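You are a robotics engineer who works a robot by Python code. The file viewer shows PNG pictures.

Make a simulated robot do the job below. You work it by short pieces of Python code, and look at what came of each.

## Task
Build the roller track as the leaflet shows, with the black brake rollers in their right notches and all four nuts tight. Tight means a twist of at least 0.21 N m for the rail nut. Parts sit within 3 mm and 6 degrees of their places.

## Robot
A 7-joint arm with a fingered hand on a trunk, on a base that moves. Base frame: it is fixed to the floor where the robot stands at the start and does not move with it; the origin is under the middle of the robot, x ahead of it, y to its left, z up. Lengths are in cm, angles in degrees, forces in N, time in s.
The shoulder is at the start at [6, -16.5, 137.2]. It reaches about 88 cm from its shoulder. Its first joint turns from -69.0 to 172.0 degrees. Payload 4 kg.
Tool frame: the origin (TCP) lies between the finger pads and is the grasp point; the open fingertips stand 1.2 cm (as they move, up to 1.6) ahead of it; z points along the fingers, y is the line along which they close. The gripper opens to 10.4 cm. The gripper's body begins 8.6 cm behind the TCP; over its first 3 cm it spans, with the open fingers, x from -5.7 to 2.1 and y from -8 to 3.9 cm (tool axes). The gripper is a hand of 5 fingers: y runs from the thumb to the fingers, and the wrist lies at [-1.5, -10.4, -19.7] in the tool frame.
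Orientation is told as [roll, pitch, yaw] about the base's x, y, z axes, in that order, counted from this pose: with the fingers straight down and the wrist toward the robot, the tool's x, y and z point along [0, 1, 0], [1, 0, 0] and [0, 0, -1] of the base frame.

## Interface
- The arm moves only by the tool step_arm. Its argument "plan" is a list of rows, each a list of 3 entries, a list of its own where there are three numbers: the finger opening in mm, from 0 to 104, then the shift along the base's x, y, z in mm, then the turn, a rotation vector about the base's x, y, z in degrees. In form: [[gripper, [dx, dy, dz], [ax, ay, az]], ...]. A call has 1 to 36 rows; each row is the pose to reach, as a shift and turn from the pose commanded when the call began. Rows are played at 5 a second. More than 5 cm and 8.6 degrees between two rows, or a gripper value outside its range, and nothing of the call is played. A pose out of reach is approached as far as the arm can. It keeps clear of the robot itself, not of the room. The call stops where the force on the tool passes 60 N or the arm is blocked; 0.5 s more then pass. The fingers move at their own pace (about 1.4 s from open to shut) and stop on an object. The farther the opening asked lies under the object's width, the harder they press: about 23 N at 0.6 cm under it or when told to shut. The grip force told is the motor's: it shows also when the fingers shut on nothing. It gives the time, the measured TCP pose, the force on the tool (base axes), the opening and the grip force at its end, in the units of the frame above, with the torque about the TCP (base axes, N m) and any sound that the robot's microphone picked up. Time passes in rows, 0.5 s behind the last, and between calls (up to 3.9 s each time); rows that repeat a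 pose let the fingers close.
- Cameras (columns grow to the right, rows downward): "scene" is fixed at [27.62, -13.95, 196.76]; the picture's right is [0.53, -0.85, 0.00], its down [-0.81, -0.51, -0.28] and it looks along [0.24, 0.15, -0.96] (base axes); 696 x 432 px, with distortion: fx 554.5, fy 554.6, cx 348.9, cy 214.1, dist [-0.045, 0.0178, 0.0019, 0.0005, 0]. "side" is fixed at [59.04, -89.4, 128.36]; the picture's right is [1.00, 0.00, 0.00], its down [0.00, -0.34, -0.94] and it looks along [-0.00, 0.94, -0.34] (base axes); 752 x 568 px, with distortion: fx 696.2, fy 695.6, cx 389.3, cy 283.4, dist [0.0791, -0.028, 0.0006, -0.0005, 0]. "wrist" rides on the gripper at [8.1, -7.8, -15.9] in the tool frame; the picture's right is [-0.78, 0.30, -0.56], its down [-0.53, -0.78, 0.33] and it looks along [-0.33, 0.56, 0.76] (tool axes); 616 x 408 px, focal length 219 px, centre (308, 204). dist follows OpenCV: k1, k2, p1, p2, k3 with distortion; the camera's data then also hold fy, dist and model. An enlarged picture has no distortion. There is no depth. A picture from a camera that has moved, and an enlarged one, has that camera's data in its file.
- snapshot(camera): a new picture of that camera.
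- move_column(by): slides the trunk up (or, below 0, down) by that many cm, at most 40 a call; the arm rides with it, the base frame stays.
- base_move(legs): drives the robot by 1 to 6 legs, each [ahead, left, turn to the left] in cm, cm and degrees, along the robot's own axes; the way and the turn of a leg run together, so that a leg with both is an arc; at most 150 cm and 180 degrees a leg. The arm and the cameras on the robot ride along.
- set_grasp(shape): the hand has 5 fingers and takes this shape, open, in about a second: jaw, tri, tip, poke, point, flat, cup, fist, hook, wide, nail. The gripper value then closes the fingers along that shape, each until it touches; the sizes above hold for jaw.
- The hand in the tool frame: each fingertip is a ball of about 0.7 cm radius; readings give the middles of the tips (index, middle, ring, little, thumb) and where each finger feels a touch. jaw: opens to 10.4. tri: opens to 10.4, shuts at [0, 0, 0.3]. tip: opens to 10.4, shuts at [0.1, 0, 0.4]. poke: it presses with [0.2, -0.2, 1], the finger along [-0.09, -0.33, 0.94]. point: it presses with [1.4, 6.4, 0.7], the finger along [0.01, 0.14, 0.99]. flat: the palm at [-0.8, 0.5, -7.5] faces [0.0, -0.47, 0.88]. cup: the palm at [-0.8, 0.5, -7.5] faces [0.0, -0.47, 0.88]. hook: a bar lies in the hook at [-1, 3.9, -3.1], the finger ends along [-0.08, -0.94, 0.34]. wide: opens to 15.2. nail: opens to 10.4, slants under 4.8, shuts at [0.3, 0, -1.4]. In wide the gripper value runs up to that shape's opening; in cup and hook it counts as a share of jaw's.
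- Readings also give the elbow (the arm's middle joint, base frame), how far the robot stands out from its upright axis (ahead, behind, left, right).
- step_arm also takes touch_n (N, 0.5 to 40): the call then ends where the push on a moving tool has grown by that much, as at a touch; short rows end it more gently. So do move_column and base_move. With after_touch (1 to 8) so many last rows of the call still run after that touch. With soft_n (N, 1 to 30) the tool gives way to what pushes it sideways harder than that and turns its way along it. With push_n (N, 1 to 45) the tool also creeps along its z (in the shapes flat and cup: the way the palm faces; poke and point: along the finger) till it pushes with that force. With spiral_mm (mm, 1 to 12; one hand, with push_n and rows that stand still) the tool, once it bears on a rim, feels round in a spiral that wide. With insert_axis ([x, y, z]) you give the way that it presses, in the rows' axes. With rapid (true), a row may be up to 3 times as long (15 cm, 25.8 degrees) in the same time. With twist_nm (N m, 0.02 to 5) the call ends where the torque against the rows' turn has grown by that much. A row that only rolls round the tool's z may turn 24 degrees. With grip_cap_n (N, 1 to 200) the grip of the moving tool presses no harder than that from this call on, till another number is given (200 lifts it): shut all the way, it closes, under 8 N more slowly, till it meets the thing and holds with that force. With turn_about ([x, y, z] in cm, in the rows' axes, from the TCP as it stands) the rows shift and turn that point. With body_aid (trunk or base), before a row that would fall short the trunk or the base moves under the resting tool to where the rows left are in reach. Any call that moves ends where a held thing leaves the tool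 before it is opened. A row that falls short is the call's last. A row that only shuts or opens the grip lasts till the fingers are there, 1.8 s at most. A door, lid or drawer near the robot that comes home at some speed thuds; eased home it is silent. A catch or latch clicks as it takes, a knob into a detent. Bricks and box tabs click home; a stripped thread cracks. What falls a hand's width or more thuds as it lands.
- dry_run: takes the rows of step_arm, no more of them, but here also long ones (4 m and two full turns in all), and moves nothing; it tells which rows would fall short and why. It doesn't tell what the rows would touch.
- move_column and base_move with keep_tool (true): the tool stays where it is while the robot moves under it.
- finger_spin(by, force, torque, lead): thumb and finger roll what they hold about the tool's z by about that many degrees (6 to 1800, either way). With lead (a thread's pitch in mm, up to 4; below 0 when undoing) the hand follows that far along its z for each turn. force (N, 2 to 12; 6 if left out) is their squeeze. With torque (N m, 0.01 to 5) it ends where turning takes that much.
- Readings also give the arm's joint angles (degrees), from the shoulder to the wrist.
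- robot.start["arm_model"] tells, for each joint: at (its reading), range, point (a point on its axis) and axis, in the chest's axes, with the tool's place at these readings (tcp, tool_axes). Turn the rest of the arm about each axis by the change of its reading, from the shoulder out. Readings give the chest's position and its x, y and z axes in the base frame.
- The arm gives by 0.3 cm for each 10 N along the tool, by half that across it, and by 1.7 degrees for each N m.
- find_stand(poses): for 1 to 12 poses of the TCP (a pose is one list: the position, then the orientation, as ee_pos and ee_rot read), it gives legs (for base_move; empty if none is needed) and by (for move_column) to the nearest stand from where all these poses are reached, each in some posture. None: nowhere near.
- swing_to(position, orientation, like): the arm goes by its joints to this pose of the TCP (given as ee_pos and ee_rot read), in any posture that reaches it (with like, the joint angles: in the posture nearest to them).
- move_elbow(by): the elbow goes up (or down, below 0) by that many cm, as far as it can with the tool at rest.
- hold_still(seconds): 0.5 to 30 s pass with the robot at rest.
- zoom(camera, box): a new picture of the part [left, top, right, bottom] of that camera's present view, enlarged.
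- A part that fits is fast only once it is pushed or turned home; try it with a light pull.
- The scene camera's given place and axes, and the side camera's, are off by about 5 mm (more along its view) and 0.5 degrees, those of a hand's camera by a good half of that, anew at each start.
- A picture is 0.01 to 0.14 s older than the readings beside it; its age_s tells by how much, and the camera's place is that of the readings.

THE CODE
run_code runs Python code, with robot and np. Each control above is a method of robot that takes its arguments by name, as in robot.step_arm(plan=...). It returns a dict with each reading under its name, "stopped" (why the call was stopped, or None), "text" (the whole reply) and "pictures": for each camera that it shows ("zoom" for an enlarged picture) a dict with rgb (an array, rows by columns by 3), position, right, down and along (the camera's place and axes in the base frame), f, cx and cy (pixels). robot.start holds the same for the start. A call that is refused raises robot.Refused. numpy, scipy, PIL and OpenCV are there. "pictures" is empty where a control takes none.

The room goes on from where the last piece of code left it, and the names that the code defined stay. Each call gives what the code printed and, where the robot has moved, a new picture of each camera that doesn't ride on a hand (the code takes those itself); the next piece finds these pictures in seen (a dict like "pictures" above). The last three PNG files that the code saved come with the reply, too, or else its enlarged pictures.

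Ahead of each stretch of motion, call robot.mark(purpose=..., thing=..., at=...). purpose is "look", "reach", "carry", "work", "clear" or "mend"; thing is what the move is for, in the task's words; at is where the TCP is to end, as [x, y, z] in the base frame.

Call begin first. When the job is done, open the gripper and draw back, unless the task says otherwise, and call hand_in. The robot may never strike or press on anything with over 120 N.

Request:
begin()

```text
The code runs in /workdir/runs/start0.
clock: 0.0
ee_pos: [22.14, 22.04, 98.1]
ee_rot: [-0.1, 0.0, 0.0]
wrist_force: [0.7, -0.2, 0.3]
moment: [0.03, -0.01, 0.0]
opening: 10.38
finger_force: 0.1
shape: jaw
fingertips: [[0.59, 5.8, 0.3], [-1.09, 5.83, 0.49], [-2.77, 6.01, 0.03], [-4.31, 5.66, -1.85], [0.03, -5.94, 0.19]]
joint angles: [14.2, -9.9, -88.7, 107.7, -25.5, -114.7, 77.3]
elbow: [13.86, -8.65, 105.11]
trunk travel left (down, up): [-86.7, 4.3]
robot x, y, heading: [-0.18, -0.49, 0.0]
stands out: [29.8, 24.0, 25.2, 24.0]
chest position: [0.12, 0.05, 137.18]
chest axes: [[1.0, 0.0, -0.0008], [0.0, 1.0, 0.0], [0.0008, 0.0, 1.0]]
at 0 s; pictures: scene, side
```

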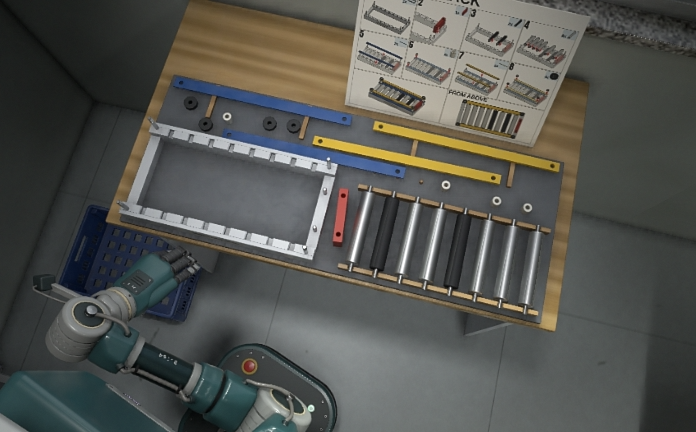

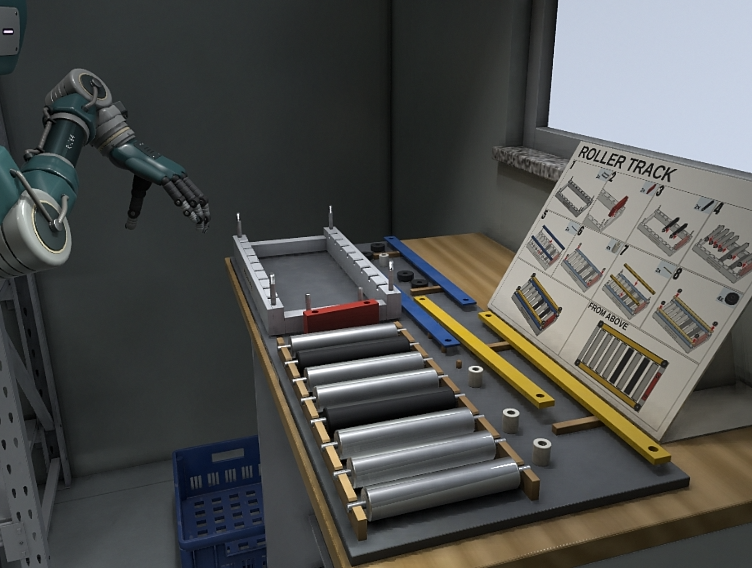

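```python
from PIL import Image
import json
print({k:v for k,v in robot.start.items() if k not in('pictures','text')})
def save(p,name):
    Image.fromarray(np.asarray(p['rgb']).astype(np.uint8)).save(name)
def zoom(cam,box,name):
    r=robot.zoom(camera=cam,box=box)
    p=r['pictures']['zoom']
    save(p,name)
    return p
z1=zoom('side',[480,130,752,440],'a.png')
z2=zoom('scene',[340,0,600,150],'b.png')
print({k:v for k,v in z1.items() if k!='rgb'}, z1['rgb'].shape)
for c in robot.start['pictures']: print({k:v for k,v in robot.start['pictures'][c].items() if k!='rgb'})
```

```text
{'stopped': None, 'clock': 0.0, 'ee_pos': [22.14, 22.04, 98.1], 'ee_rot': [-0.1, 0.0, 0.0], 'wrist_force': [0.7, -0.2, 0.3], 'moment': [0.03, -0.01, 0.0], 'opening': 10.38, 'finger_force': 0.1, 'shape': 'jaw', 'fingertips': [[0.59, 5.8, 0.3], [-1.09, 5.83, 0.49], [-2.77, 6.01, 0.03], [-4.31, 5.66, -1.85], [0.03, -5.94, 0.19]], 'joint angles': [14.2, -9.9, -88.7, 107.7, -25.5, -114.7, 77.3], 'elbow': [13.86, -8.65, 105.11], 'trunk travel left (down, up)': [-86.7, 4.3], 'robot x, y, heading': [-0.18, -0.49, 0.0], 'stands out': [29.8, 24.0, 25.2, 24.0], 'chest position': [0.12, 0.05, 137.18], 'chest axes': [[1.0, 0.0, -0.0008], [0.0, 1.0, 0.0], [0.0008, 0.0, 1.0]], 'arm_model': {'at': [14.17, -9.88, -88.7, 107.66, -25.53, -114.68, 77.33], 'range': [[-66.0, 170.0], [-23.0, 147.0], [-147.0, 147.0], [2.0, 144.0], [-164.0, 164.0], [-115.0, 115.0], [-172.0, 172.0]], 'point': [[5.89, -9.49, 0.0], [5.89, -16.49, 0.0], [8.36, -14.75, -9.75], [14.07, -8.7, -32.13], [13.58, 1.31, -29.21], [11.56, 20.6, -19.34], [14.88, 20.6, -23.73]], 'axis': [[0.0, -1.0, 0.0], [-0.9694, 0.0, -0.2455], [0.2419, 0.1715, -0.955], [0.9701, -0.0223, 0.2417], [-0.0925, 0.8865, 0.4533], [0.7787, -0.2193, 0.5879], [0.6025, -0.0001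, -0.7981]], 'slides': [False, False, False, False, False, False, False], 'tcp': [22.02, 22.1, -39.06], 'tool_axes': [[0.0001, 1.0, 0.0], [1.0, -0.0001, 0.0009], [0.0009, 0.0, -1.0]]}}
{'position': array([ 59.04, -89.4 , 128.36]), 'right': array([1.    , 0.0017, 0.    ]), 'down': array([ 6.000e-04, -3.447e-01, -9.387e-01]), 'along': array([-0.0016,  0.9387, -0.3447]), 'f': 1279.2, 'cx': 46.1, 'cy': 280.7, 'age_s': 0.112} (567, 752, 3)
{'position': array([ 27.62, -13.95, 196.76]), 'right': array([ 0.5343, -0.8453,  0.    ]), 'down': array([-0.811 , -0.5126, -0.282 ]), 'along': array([ 0.2384,  0.1507, -0.9594]), 'f': 554.5, 'cx': 348.9, 'cy': 214.1, 'fy': 554.6, 'dist': array([-0.045 ,  0.0178,  0.0019,  0.0005,  0.    ]), 'model': 'radial', 'age_s': 0.127}
{'position': array([ 14.34,  30.12, 114.03]), 'right': array([ 0.2965, -0.7753,  0.5576]), 'down': array([-0.777 , -0.5353, -0.3312]), 'along': array([ 0.5553, -0.3351, -0.7611]), 'f': 218.6, 'cx': 308.0, 'cy': 204.0, 'age_s': 0.125}
{'position': array([ 59.04, -89.4 , 128.36]), 'right': array([1.    , 0.0017, 0.    ]), 'down': array([ 6.000e-04, -3.447e-01, -9.387e-01]), 'along': array([-0.0016,  0.9387, -0.3447]), 'f': 696.2, 'cx': 389.3, 'cy': 283.4, 'fy': 695.6, 'dist': array([ 0.0791, -0.028 ,  0.0006, -0.0005,  0.    ]), 'model': 'radial', 'age_s': 0.112}
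at 0 s; pictures: a.png, b.png
```

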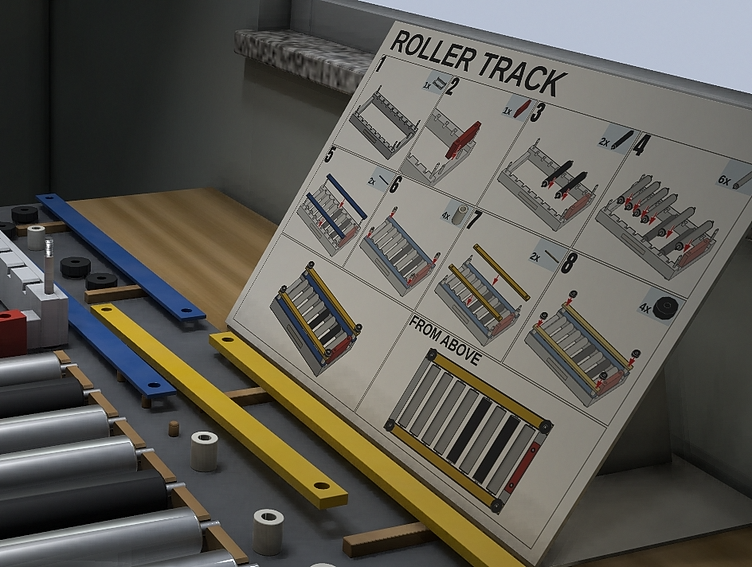

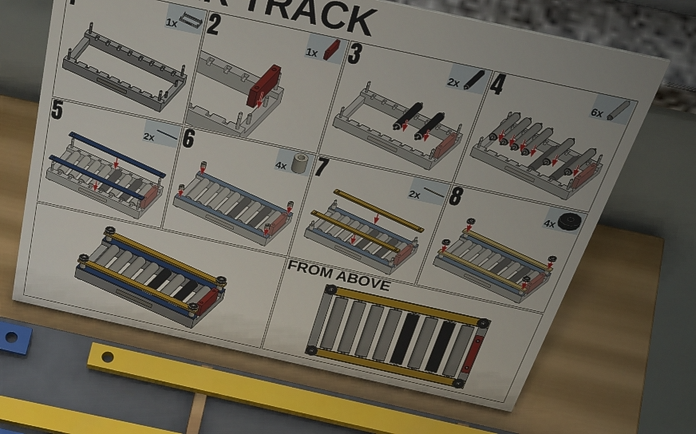

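```python
z=zoom('scene',[440,85,556,157],'a.png')
z=zoom('scene',[355,0,471,72],'b.png')
z=zoom('scene',[462,10,578,82],'c.png')
```

```text
at 0 s; pictures: a.png, b.png, c.png
```

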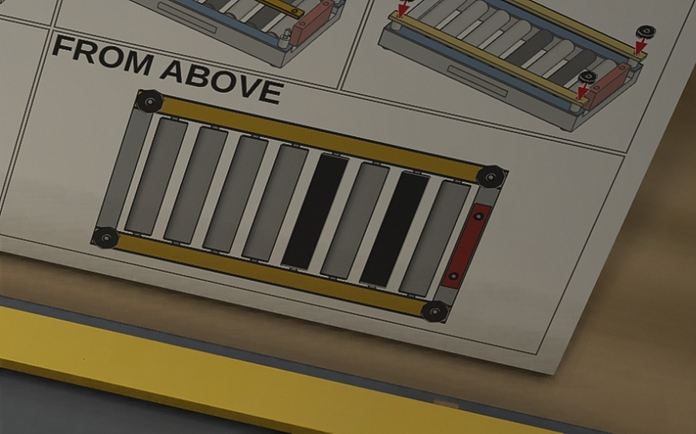

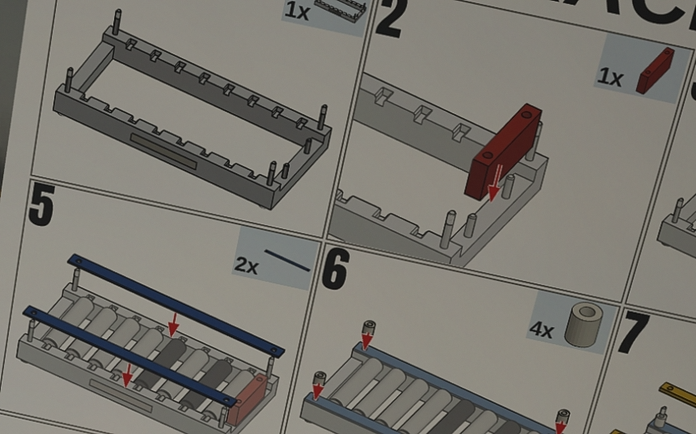

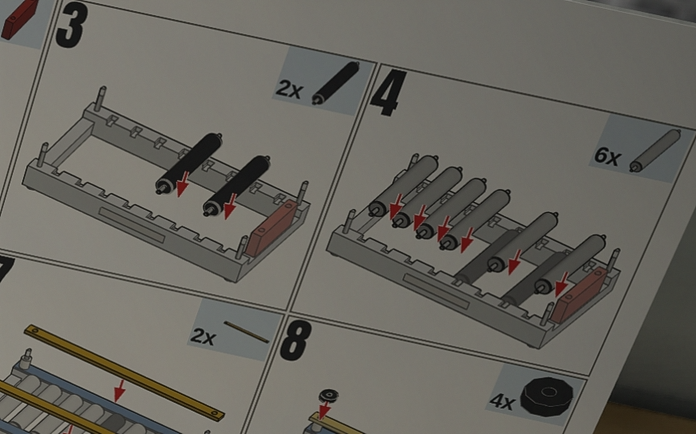

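```python
z=zoom('scene',[345,35,461,107],'a.png')
z=zoom('scene',[445,45,561,117],'b.png')
z=zoom('side',[560,300,690,420],'c.png')
```

```text
at 0 s; pictures: a.png, b.png, c.png
```

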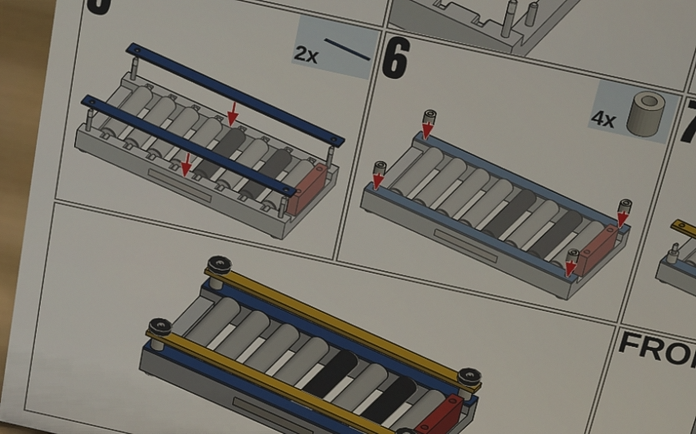

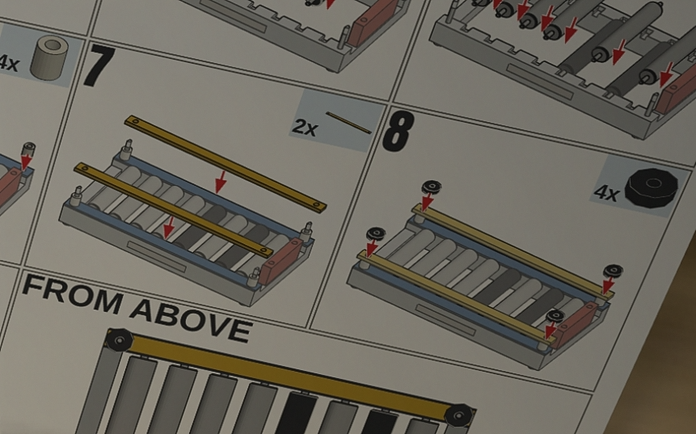

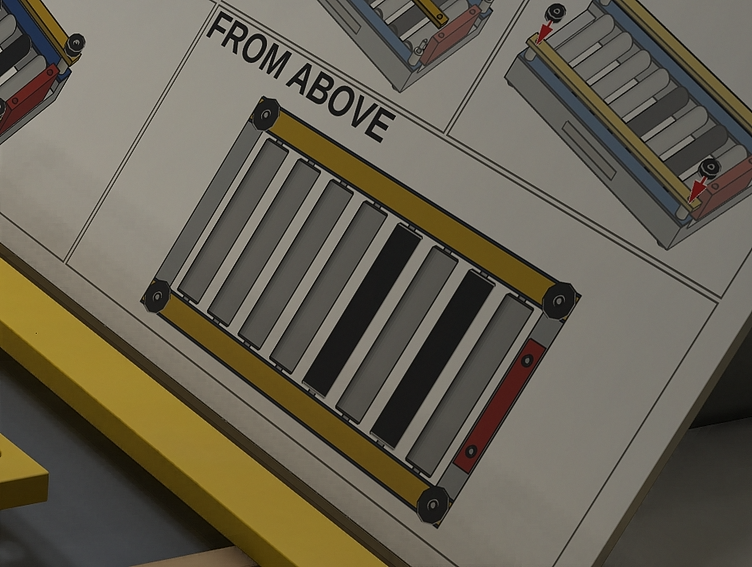

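```python
s1=zoom('scene',[105,60,285,172],'a.png')
s2=zoom('scene',[240,100,420,212],'b.png')
s3=zoom('scene',[240,180,420,292],'c.png')
```

```text
at 0 s; pictures: a.png, b.png, c.png
```

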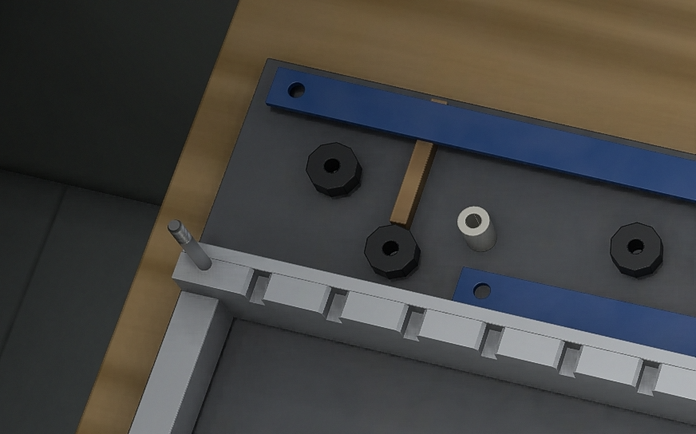

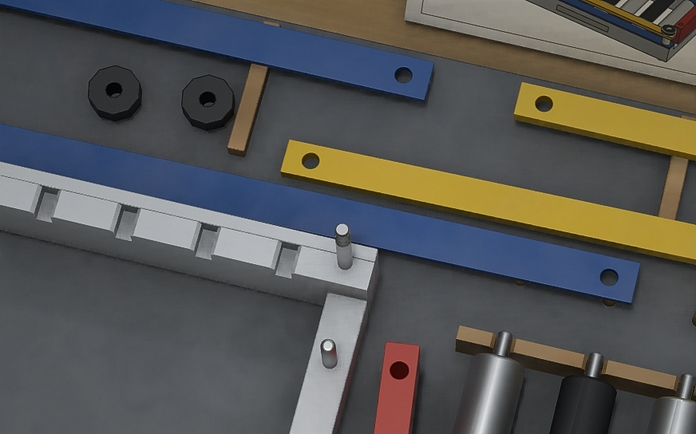

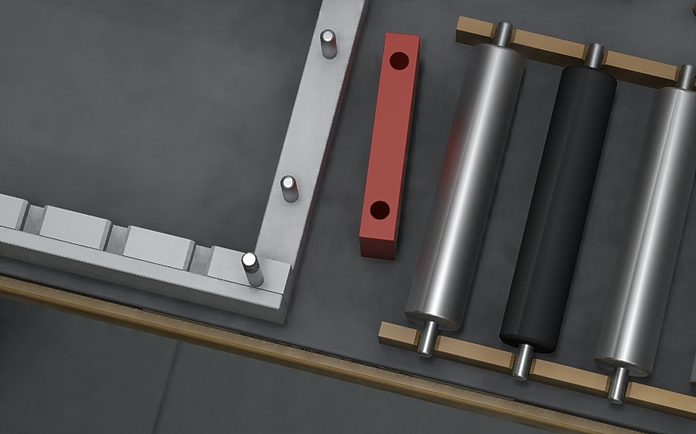

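```python
t1=zoom('side',[215,190,415,340],'a.png')
t2=zoom('side',[340,220,540,370],'b.png')
t3=zoom('side',[430,330,700,530],'c.png')
```

```text
at 0 s; pictures: a.png, b.png, c.png
```

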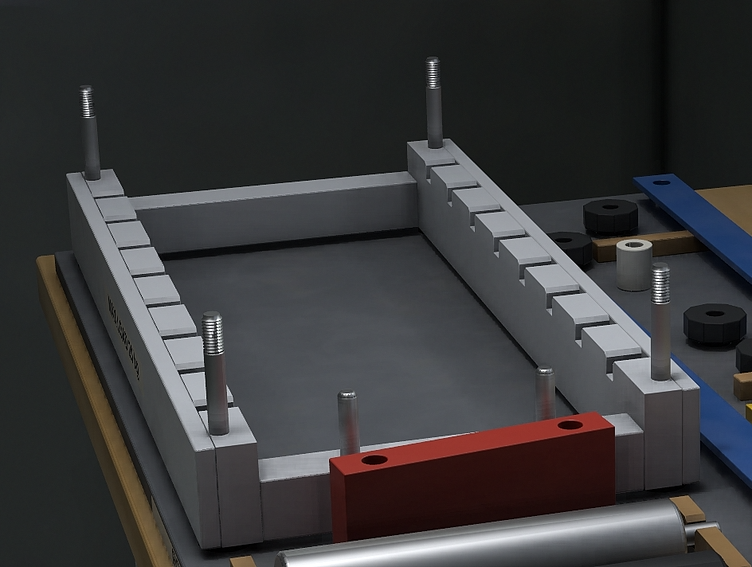

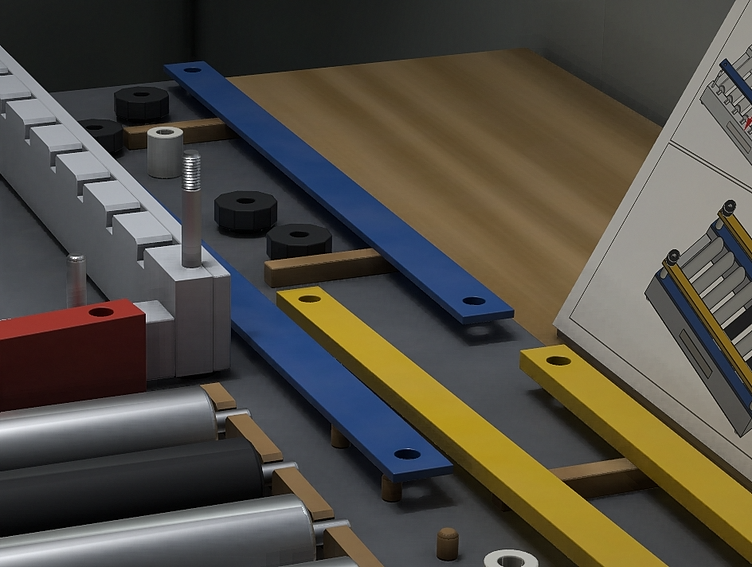

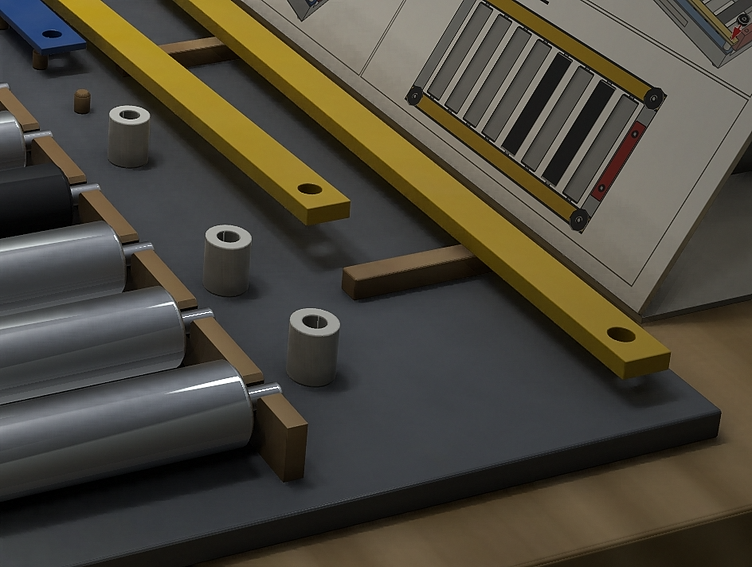

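```python
import cv2
def ray(p,u,v):
    fy=p.get('fy',p['f'])
    if 'dist' in p and p['dist'] is not None:
        K=np.array([[p['f'],0,p['cx']],[0,fy,p['cy']],[0,0,1]])
        xy=cv2.undistortPoints(np.array([[[u,v]]],float),K,np.array(p['dist'],float))[0,0]
    else:
        xy=[(u-p['cx'])/p['f'],(v-p['cy'])/fy]
    d=np.array(p['right'])*xy[0]+np.array(p['down'])*xy[1]+np.array(p['along'])
    return np.array(p['position'],float),d/np.linalg.norm(d)
def tri(*obs):
    A=np.zeros((3,3));b=np.zeros(3);R=[]
    for p,u,v in obs:
        o,d=ray(p,u,v);M=np.eye(3)-np.outer(d,d);A+=M;b+=M@o;R.append((o,M))
    X=np.linalg.solve(A,b)
    return X,[round(float(np.linalg.norm(M@(X-o))),2) for o,M in R]
def onz(p,u,v,z):
    o,d=ray(p,u,v);return o+d*(z-o[2])/d[2]
def proj(p,X):
    X=np.atleast_2d(np.array(X,float))-np.array(p['position'])
    c=np.stack([X@np.array(p['right']),X@np.array(p['down']),X@np.array(p['along'])],1)
    K=np.array([[p['f'],0,p['cx']],[0,p.get('fy',p['f']),p['cy']],[0,0,1]])
    d=np.array(p['dist'],float) if 'dist' in p else np.zeros(5)
    uv=cv2.projectPoints(c,np.zeros(3),np.zeros(3),K,d)[0][:,0]
    return uv if len(uv)>1 else uv[0]
np.set_printoptions(precision=2,suppress=True,linewidth=160)
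pairs={'studFL_far':((s1,174,226),(t1,432,60)),
'studFR':((s2,343,230),(t1,660,266)),
'studNR':((s3,249,259),(t1,211,315)),
'pinF':((s3,327,36),(t1,545,370)),
'pinN':((s3,288,182),(t1,347,394)),
'redF':((s3,398,60),(t1,569,425)),
'redN':((s3,379,209),(t1,374,460)),
'nut1':((s1,331,165),(t2,141,93)),
'sp1':((s1,473,220),(t2,165,132)),
'nut3':((s2,114,89),(t2,245,201)),
'nut4':((s2,207,99),(t2,298,234)),
'blueA_L':((s1,296,90),(t2,193,70)),
'blueA_R':((s2,403,74),(t2,474,300)),
'blueB_R':((s2,609,277),(t2,407,454)),
'yelA_L':((s2,310,160),(t2,309,299)),
'yelB_L':((s2,544,103),(t2,558,361)),
}
for k,v in pairs.items(): print(k,*tri(*v))
s4=zoom('scene',[100,150,280,262],'a.png')
s5=zoom('scene',[400,130,580,242],'b.png')
s6=zoom('scene',[400,220,580,332],'c.png')
```

```text
studFL_far [47.68 46.93 95.08] [0.73, 0.73]
studFR [59.62 11.27 95.33] [0.58, 0.58]
studNR [42.43  5.51 95.19] [0.54, 0.54]
pinF [55.    9.39 91.53] [0.56, 0.56]
pinN [47.36  6.78 91.49] [0.57, 0.57]
redF [56.09  5.74 90.63] [0.58, 0.58]
redN [48.84  2.25 90.57] [0.56, 0.56]
nut1 [57.12 46.43 87.21] [0.77, 0.77]
sp1 [58.47 37.14 87.97] [0.73, 0.73]
nut3 [62.34 28.74 87.23] [0.72, 0.72]
nut4 [64.64 23.99 87.28] [0.68, 0.68]
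blueA_L [59.93 51.12 87.13] [0.77, 0.77]
blueA_R [71.82 15.54 87.34] [0.63, 0.63]
blueB_R [67.62 -0.49 87.45] [0.54, 0.54]
yelA_L [64.85 17.25 86.7 ] [0.65, 0.65]
yelB_L [74.38  7.86 87.74] [0.62, 0.62]
at 0 s; pictures: a.png, b.png, c.png
```

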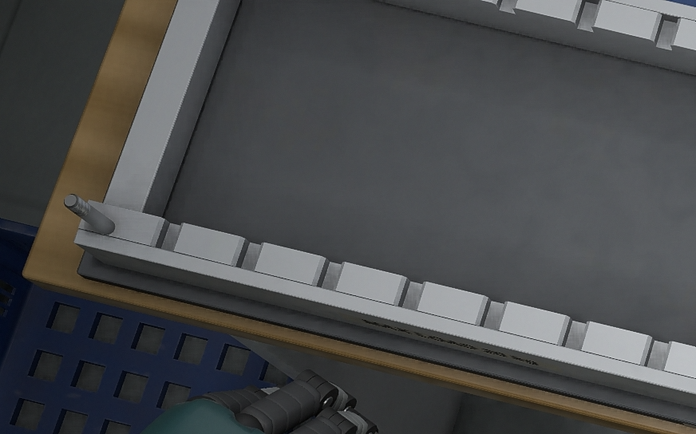

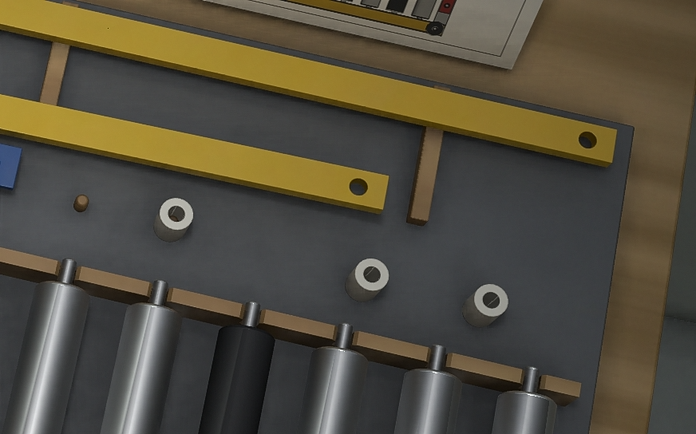

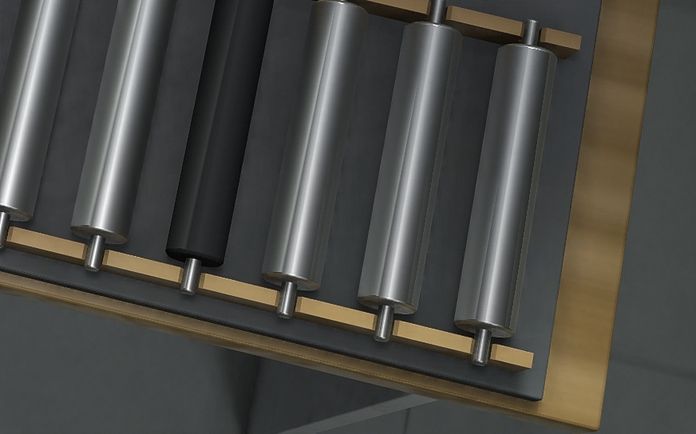

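```python
w0=robot.snapshot(camera='wrist')['pictures']['wrist']
Image.fromarray(w0['rgb']).resize((1232,816),Image.LANCZOS).save('a.png')
h1=zoom('scene',[110,225,226,297],'b.png')
h2=zoom('side',[110,140,236,235],'c.png')
print({k:v for k,v in w0.items() if k!='rgb'})
```

```text
{'position': array([ 14.34,  30.12, 114.03]), 'right': array([ 0.3 , -0.78,  0.56]), 'down': array([-0.78, -0.54, -0.33]), 'along': array([ 0.56, -0.34, -0.76]), 'f': 218.6, 'cx': 308.0, 'cy': 204.0, 'age_s': 0.125}
at 0 s; pictures: a.png, b.png, c.png
```

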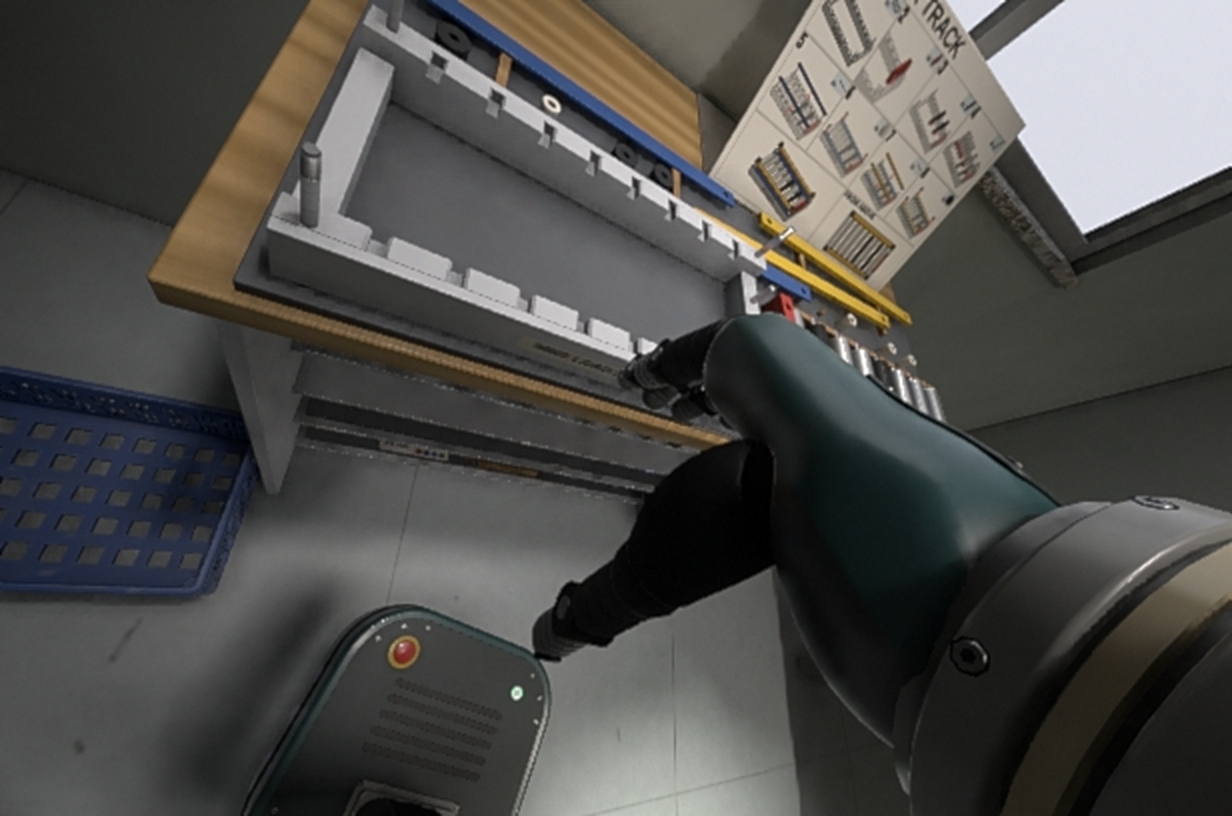

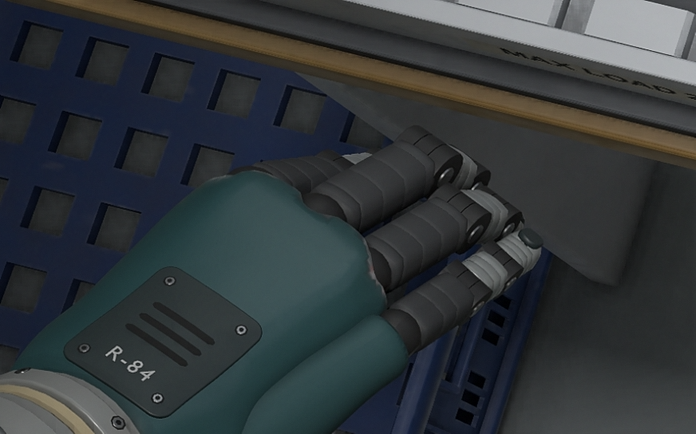

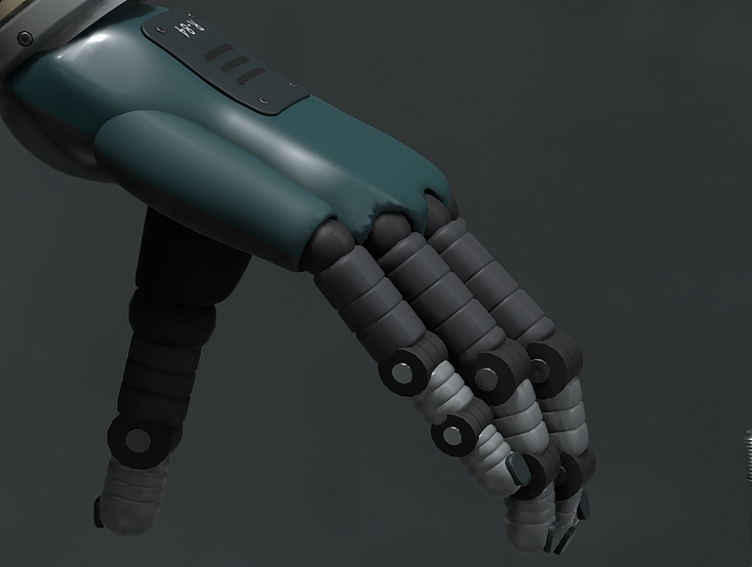

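```python
from PIL import ImageDraw
from scipy.spatial.transform import Rotation as Rot
from scipy.optimize import least_squares
BASE={c:robot.start['pictures'][c] for c in ('scene','side')}
SZ={'scene':(696,432),'side':(752,568),'wrist':(616,408)}
def zat(cam,uv,k=6):
    W,H=SZ[cam];w,h=W/k,H/k
    l=min(max(uv[0]-w/2,0),W-w);t=min(max(uv[1]-h/2,0),H-h)
    p=robot.zoom(camera=cam,box=[int(round(l)),int(round(t)),int(round(l))+int(round(w)),int(round(t))+int(round(h))])['pictures']['zoom']
    p['cam']=cam
    return p
def nrm(p,u,v):
    o,d=ray(p,u,v); c=np.array([d@p['right'],d@p['down'],d@p['along']]); return c[:2]/c[2]
def conv(p,u,v,q):
    o,d=ray(p,u,v); return proj(q,o+100*d)
def tile(p,uv,half=40,sc=3,label='',gain=1.0,marks=None,cross=True):
    u0,v0=uv
    M=np.array([[sc,0,sc*(half-u0)],[0,sc,sc*(half-v0)]],float)
    im=cv2.warpAffine(np.asarray(p['rgb']),M,(int(2*half*sc),int(2*half*sc)),flags=cv2.INTER_CUBIC)
    if gain!=1: im=(255*(im/255.)**(1/gain)).astype(np.uint8)
    im=Image.fromarray(im);d=ImageDraw.Draw(im);c=half*sc
    if cross:
        for a,b in((-8,-3),(3,8)):
            d.line([c+a,c,c+b,c],fill=(0,255,0));d.line([c,c+a,c,c+b],fill=(0,255,0))
    if marks is not None:
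        for m in marks:
            x,y=(m[0]-u0)*sc+c,(m[1]-v0)*sc+c
            d.point([x,y],fill=(255,0,255));d.point([x+1,y],fill=(255,0,255))
    d.text((2,2),label,fill=(255,255,0))
    return im
def mont(ts,n,name):
    w,h=ts[0].size;R=(len(ts)+n-1)//n
    im=Image.new('RGB',(w*n,h*R))
    for i,t in enumerate(ts): im.paste(t,((i%n)*w,(i//n)*h))
    im.save(name)
pairs['studNL']=((s4,71,201),(t1,86,88))
pairs['yelA_R']=((s5,358,186),(t3,310,189))
pairs['yelB_R']=((s5,587,139),(t3,621,335))
pairs['sp2']=((s5,176,213),(t3,129,114))
pairs['sp3']=((s5,371,273),(t3,228,235))
pairs['sp4']=((s5,491,299),(t3,314,320))
pairs['nut2']=((s1,390,247),(t1,566,237))
L={}
for k,v in pairs.items():
    for cam,(p,u,vv) in zip(('scene','side'),v):
        z=zat(cam,conv(p,u,vv,BASE[cam])); L[k,cam]=[z,conv(p,u,vv,z)]
names=list(pairs)
mont([tile(L[k,'scene'][0],L[k,'scene'][1],32,3,k,1.3) for k in names],6,'a.png')
mont([tile(L[k,'side'][0],L[k,'side'][1],32,3,k,1.3) for k in names],6,'b.png')
print(z['f'],z['rgb'].shape)
```

```text
4157.5 (567, 752, 3)
at 0 s; pictures: a.png, b.png
```

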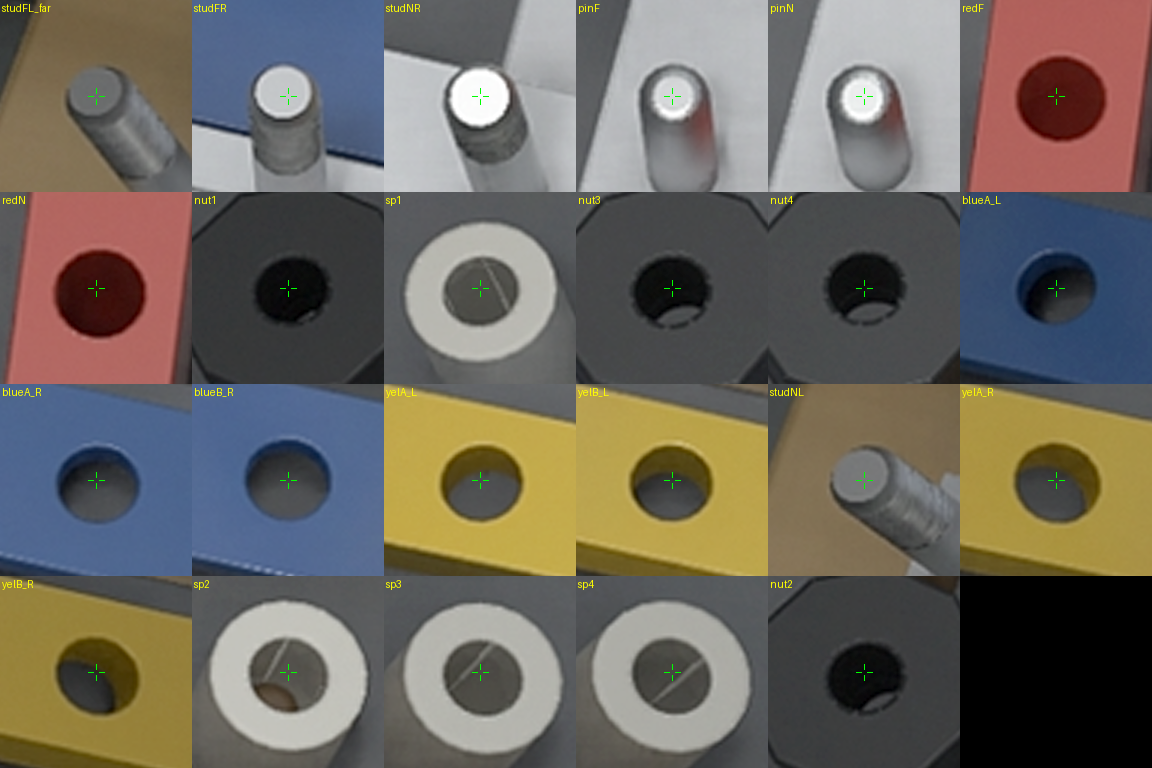

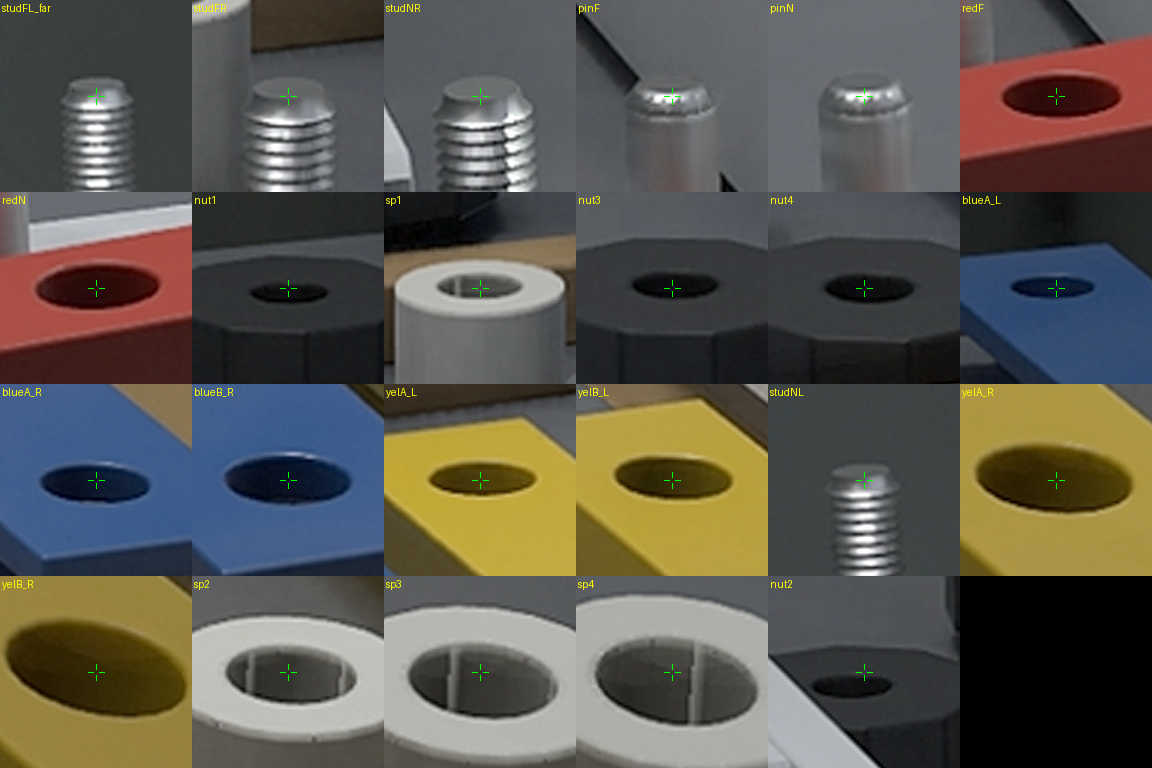

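```python
sa=[(97,92),(283,92),(479,97),(672,97),(863,98),(1061,99),(100,293),(292,290),(481,291),(672,292),(866,289),(1056,288),(98,484),(288,479),(482,483),(672,483),(861,475),(1058,482),(97,676),(288,675),(483,678),(672,676),(866,677)]
sb=[(97,84),(287,86),(482,88),(671,82),(865,83),(1061,95),(98,286),(289,292),(480,287),(675,285),(869,288),(1053,286),(95,483),(288,479),(483,478),(674,477),(861,471),(1054,479),(96,668),(291,674),(482,679),(677,681),(852,686)]
def unmont(xy,i,n,half,sc,uv):
    w=2*half*sc
    return np.array(uv)+(np.array(xy)-[(i%n)*w+w/2,(i//n)*w+w/2])/sc
OBS=[]   # (name, cam, picture-pose, normalized xy, sigma)
def pose_of(p): return (np.array(p['position'],float),np.stack([p['right'],p['down'],p['along']],1).astype(float))
def addobs(name,cam,p,uv,sig):
    OBS.append((name,cam,pose_of(p),nrm(p,*uv),sig/p['f']))
for i,k in enumerate(names):
    for cam,s in (('scene',sa),('side',sb)):
        z,uv=L[k,cam]; addobs(k,cam,z,unmont(s[i],i,6,32,3,uv),0.7)
P0={k:tri(*v)[0] for k,v in pairs.items()}
wn=['studNL','studFR','pinF','sp1','nut1','nut3','nut4','blueA_R','blueB_R','yelB_L','yelB_R','yelA_R','sp2','sp3','sp4','redF']
for k in wn:
    z=zat('wrist',proj(w0,P0[k])); L[k,'w0']=[z,proj(z,P0[k])]
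mont([tile(L[k,'w0'][0],L[k,'w0'][1],64,2,k,1.3) for k in wn],4,'a.png')
print(z['f'],z['rgb'].shape)
```

```text
1307.4 (408, 616, 3)
at 0 s; pictures: a.png
```

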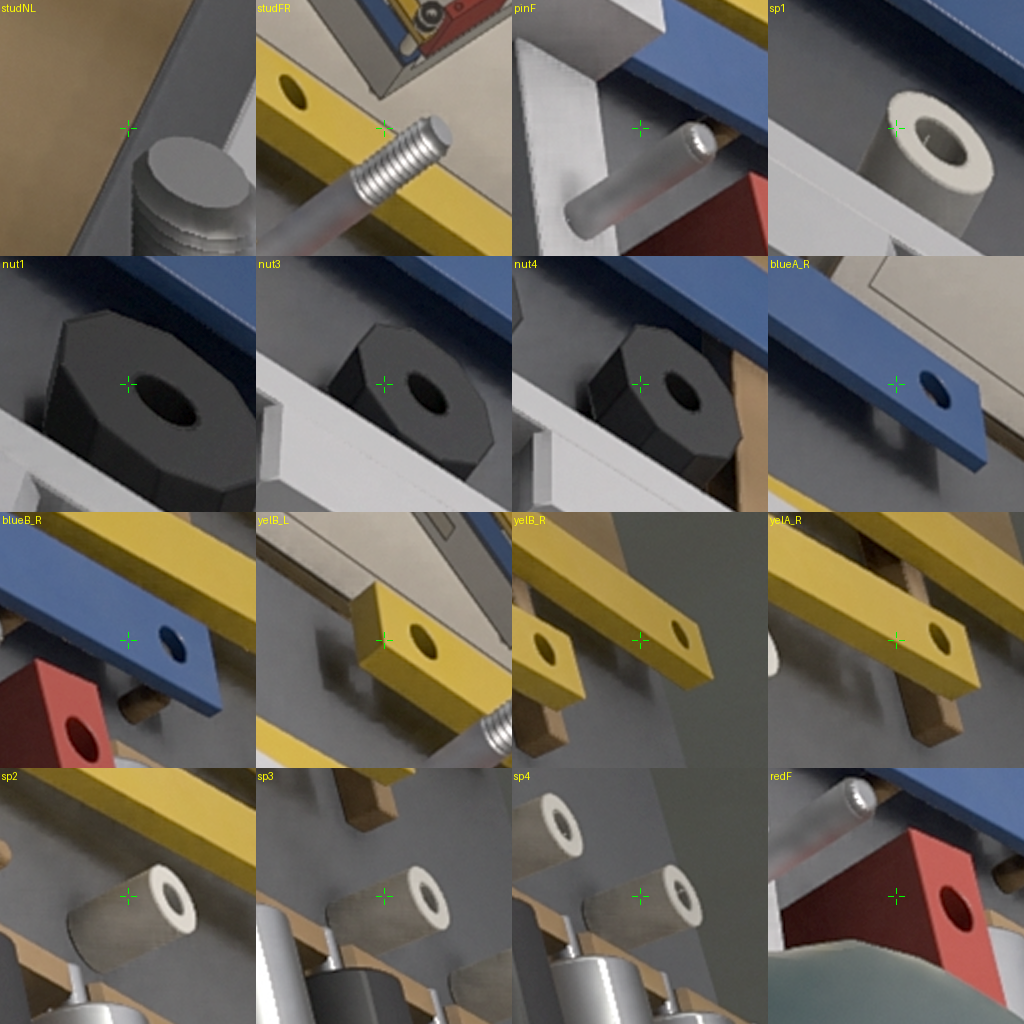

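```python
sw=[(198,172),(440,133),(703,140),(941,141),(166,400),(427,393),(682,391),(935,390),(173,644),(424,641),(680,634),(940,638),(173,899),(429,898),(682,896),(956,908)]
for i,k in enumerate(wn):
    z,uv=L[k,'w0']; addobs(k,'wrist',z,unmont(sw[i],i,4,64,2,uv),0.8)
CAMS=['scene','side','wrist']
CAL={c:np.zeros(6) for c in CAMS}
PRI={'scene':[.5,.5,1.0,.5,.5,.5],'side':[.5,.5,1.0,.5,.5,.5],'wrist':[.3,.3,.4,.3,.3,.3]}
def corr(pose,c):
    o,R=pose; return o+R@c[:3], R@Rot.from_rotvec(np.radians(c[3:])).as_matrix()
SAMEZ=[['studFL_far','studFR','studNR','studNL'],['nut1','nut2','nut3','nut4'],['sp1','sp2','sp3','sp4'],['yelB_L','yelB_R'],['blueA_L','blueA_R'],['pinF','pinN'],['redF','redN']]
KNOWN={}   # name -> (xyz, sigma)
PT=dict(P0)
TOOLPT={}  # points riding on the tool: obs pose given in the tool frame
def BA(verbose=True):
    global PT
    ns=[n for n in PT]
    x0=np.concatenate([CAL[c] for c in CAMS]+[PT[n] for n in ns])
    def res(x,det=False):
        C={c:x[6*i:6*i+6] for i,c in enumerate(CAMS)};P={n:x[18+3*i:21+3*i] for i,n in enumerate(ns)}
        dR={c:Rot.from_rotvec(np.radians(C[c][3:])).as_matrix() for c in CAMS}
        r=[]
        for n,c,pose,xy,s in OBS:
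            o=pose[0]+pose[1]@C[c][:3];R=pose[1]@dR[c];q=R.T@(P[n]-o);r+=list((q[:2]/q[2]-xy)/s)
        for c in CAMS: r+=list(C[c]/PRI[c])
        for g in SAMEZ:
            z=np.array([P[n][2] for n in g]); r+=list((z-z.mean())/0.02)
        for n,(X,s) in KNOWN.items(): r+=list((P[n]-X)/s)
        return np.array(r)
    S=least_squares(res,x0,loss='soft_l1',f_scale=2)
    for i,c in enumerate(CAMS): CAL[c]=S.x[6*i:6*i+6]
    PT={n:S.x[18+3*i:21+3*i] for i,n in enumerate(ns)}
    r=res(S.x);cov=np.linalg.inv(S.jac.T@S.jac);sd=np.sqrt(np.diag(cov))
    if verbose:
        print('rms',np.sqrt(np.mean(r[:2*len(OBS)]**2)))
        for i,c in enumerate(CAMS): print(c,CAL[c],sd[6*i:6*i+6])
        for i,o in enumerate(OBS):
            if np.abs(r[2*i:2*i+2]).max()>2.5: print('big',o[0],o[1],r[2*i:2*i+2])
        print('sd first point',sd[18:21])
    return S
def fix(p,cam=None):
    cam=cam or p['cam'];o,R=corr(pose_of(p),CAL[cam]);q=dict(p);q.update(position=o,right=R[:,0],down=R[:,1],along=R[:,2]);return q
S=BA()
for n in PT: print(n,PT[n])
def Rt(rot):
    return Rot.from_euler('xyz',rot,degrees=True).as_matrix()@np.array([[0,1,0],[1,0,0],[0,0,-1.]]).T
st=robot.start
tips=np.array(st['ee_pos'])+np.array(st['fingertips'])@Rt(st['ee_rot']).T
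print(proj(fix(h2,'side'),tips),proj(h2,tips))
print(proj(fix(w0,'wrist'),tips)*2)
```

```text
rms 0.32150515815308
scene [-0.11 -0.01 -0.12 -0.69  0.   -0.53] [0.34 0.28 0.59 0.12 0.14 0.18]
side [-0.   -0.18 -0.24  0.12 -0.17  0.14] [0.39 0.32 0.71 0.04 0.18 0.1 ]
wrist [-0.01  0.03  0.15 -0.36 -0.24  0.12] [0.28 0.26 0.32 0.14 0.09 0.15]
sd first point [0.33 0.34 0.31]
studFL_far [46.71 45.8  95.8 ]
studFR [58.77 10.72 95.8 ]
studNR [41.71  4.85 95.8 ]
pinF [54.15  8.72 92.14]
pinN [46.58  6.09 92.14]
redF [55.29  5.05 91.13]
redN [48.08  1.55 91.13]
nut1 [56.04 45.34 87.73]
sp1 [57.41 36.17 88.53]
nut3 [61.32 27.92 87.73]
nut4 [63.67 23.23 87.73]
blueA_L [58.76 50.   87.71]
blueA_R [70.82 14.88 87.71]
blueB_R [66.77 -1.03 87.87]
yelA_L [63.89 16.53 87.18]
yelB_L [73.43  7.29 88.12]
studNL [29.64 39.95 95.79]
yelA_R [ 75.94 -18.53  88.96]
yelB_R [ 85.5  -27.78  88.1 ]
sp2 [ 69.45 -11.03  88.53]
sp3 [ 72.16 -21.53  88.53]
sp4 [ 74.35 -27.57  88.52]
nut2 [53.74 39.46 87.73]
[[559.14 514.61]
 [545.5  537.49]
 [534.75 537.8 ]
 [499.94 485.08]
 [130.46 517.09]] [[544.24 495.76]
 [530.47 518.58]
 [519.64 518.75]
 [484.75 465.63]
 [113.79 497.03]]
[[633.44 381.5 ]
 [655.96 400.05]
 [685.77 411.43]
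 [731.38 420.94]
 [558.19 630.1 ]]
at 0 s; pictures: none, as the robot has not moved
```

```python
TH=18.98
eu=np.array([np.cos(np.radians(TH)),np.sin(np.radians(TH)),0]);ev=np.array([-eu[1],eu[0],0]);ez=np.array([0,0,1.])
RT=np.stack([eu,ev,ez],1)
def T(X): return np.array(X)@RT
def B(U): return np.array(U,float)@RT.T
for n in PT: print(n,T(PT[n]))
def zX(cam,X,k=6,base=None):
    b=base or BASE[cam]
    return fix(zat(cam,proj(fix(b,cam),X),k))
a=zX('scene',B([41.5,-3,91]));save(a,'a.png')
b=zX('side',B([42,-7,89]));save(b,'b.png')
c=zX('side',B([59,-4,89]));save(c,'c.png')
```

```text
studFL_far [59.07 28.12 95.8 ]
studFR [59.06 -8.97 95.8 ]
studNR [41.02 -8.98 95.8 ]
pinF [54.04 -9.36 92.14]
pinN [46.03 -9.39 92.14]
redF [ 53.93 -13.2   91.13]
redN [ 45.97 -14.18  91.13]
nut1 [67.74 24.65 87.73]
sp1 [66.06 15.53 88.53]
nut3 [67.06  6.46 87.73]
nut4 [67.77  1.26 87.73]
blueA_L [71.83 28.17 87.71]
blueA_R [71.81 -8.97 87.71]
blueB_R [ 62.81 -22.69  87.87]
yelA_L [65.79 -5.15 87.18]
yelB_L [ 71.81 -16.99  88.12]
studNL [41.03 28.14 95.79]
yelA_R [ 65.78 -42.22  88.96]
yelB_R [ 71.82 -54.07  88.1 ]
sp2 [ 62.08 -33.02  88.53]
sp3 [ 61.23 -43.83  88.53]
sp4 [ 61.35 -50.25  88.52]
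nut2 [63.65 19.84 87.73]
at 0 s; pictures: a.png, b.png, c.png
```

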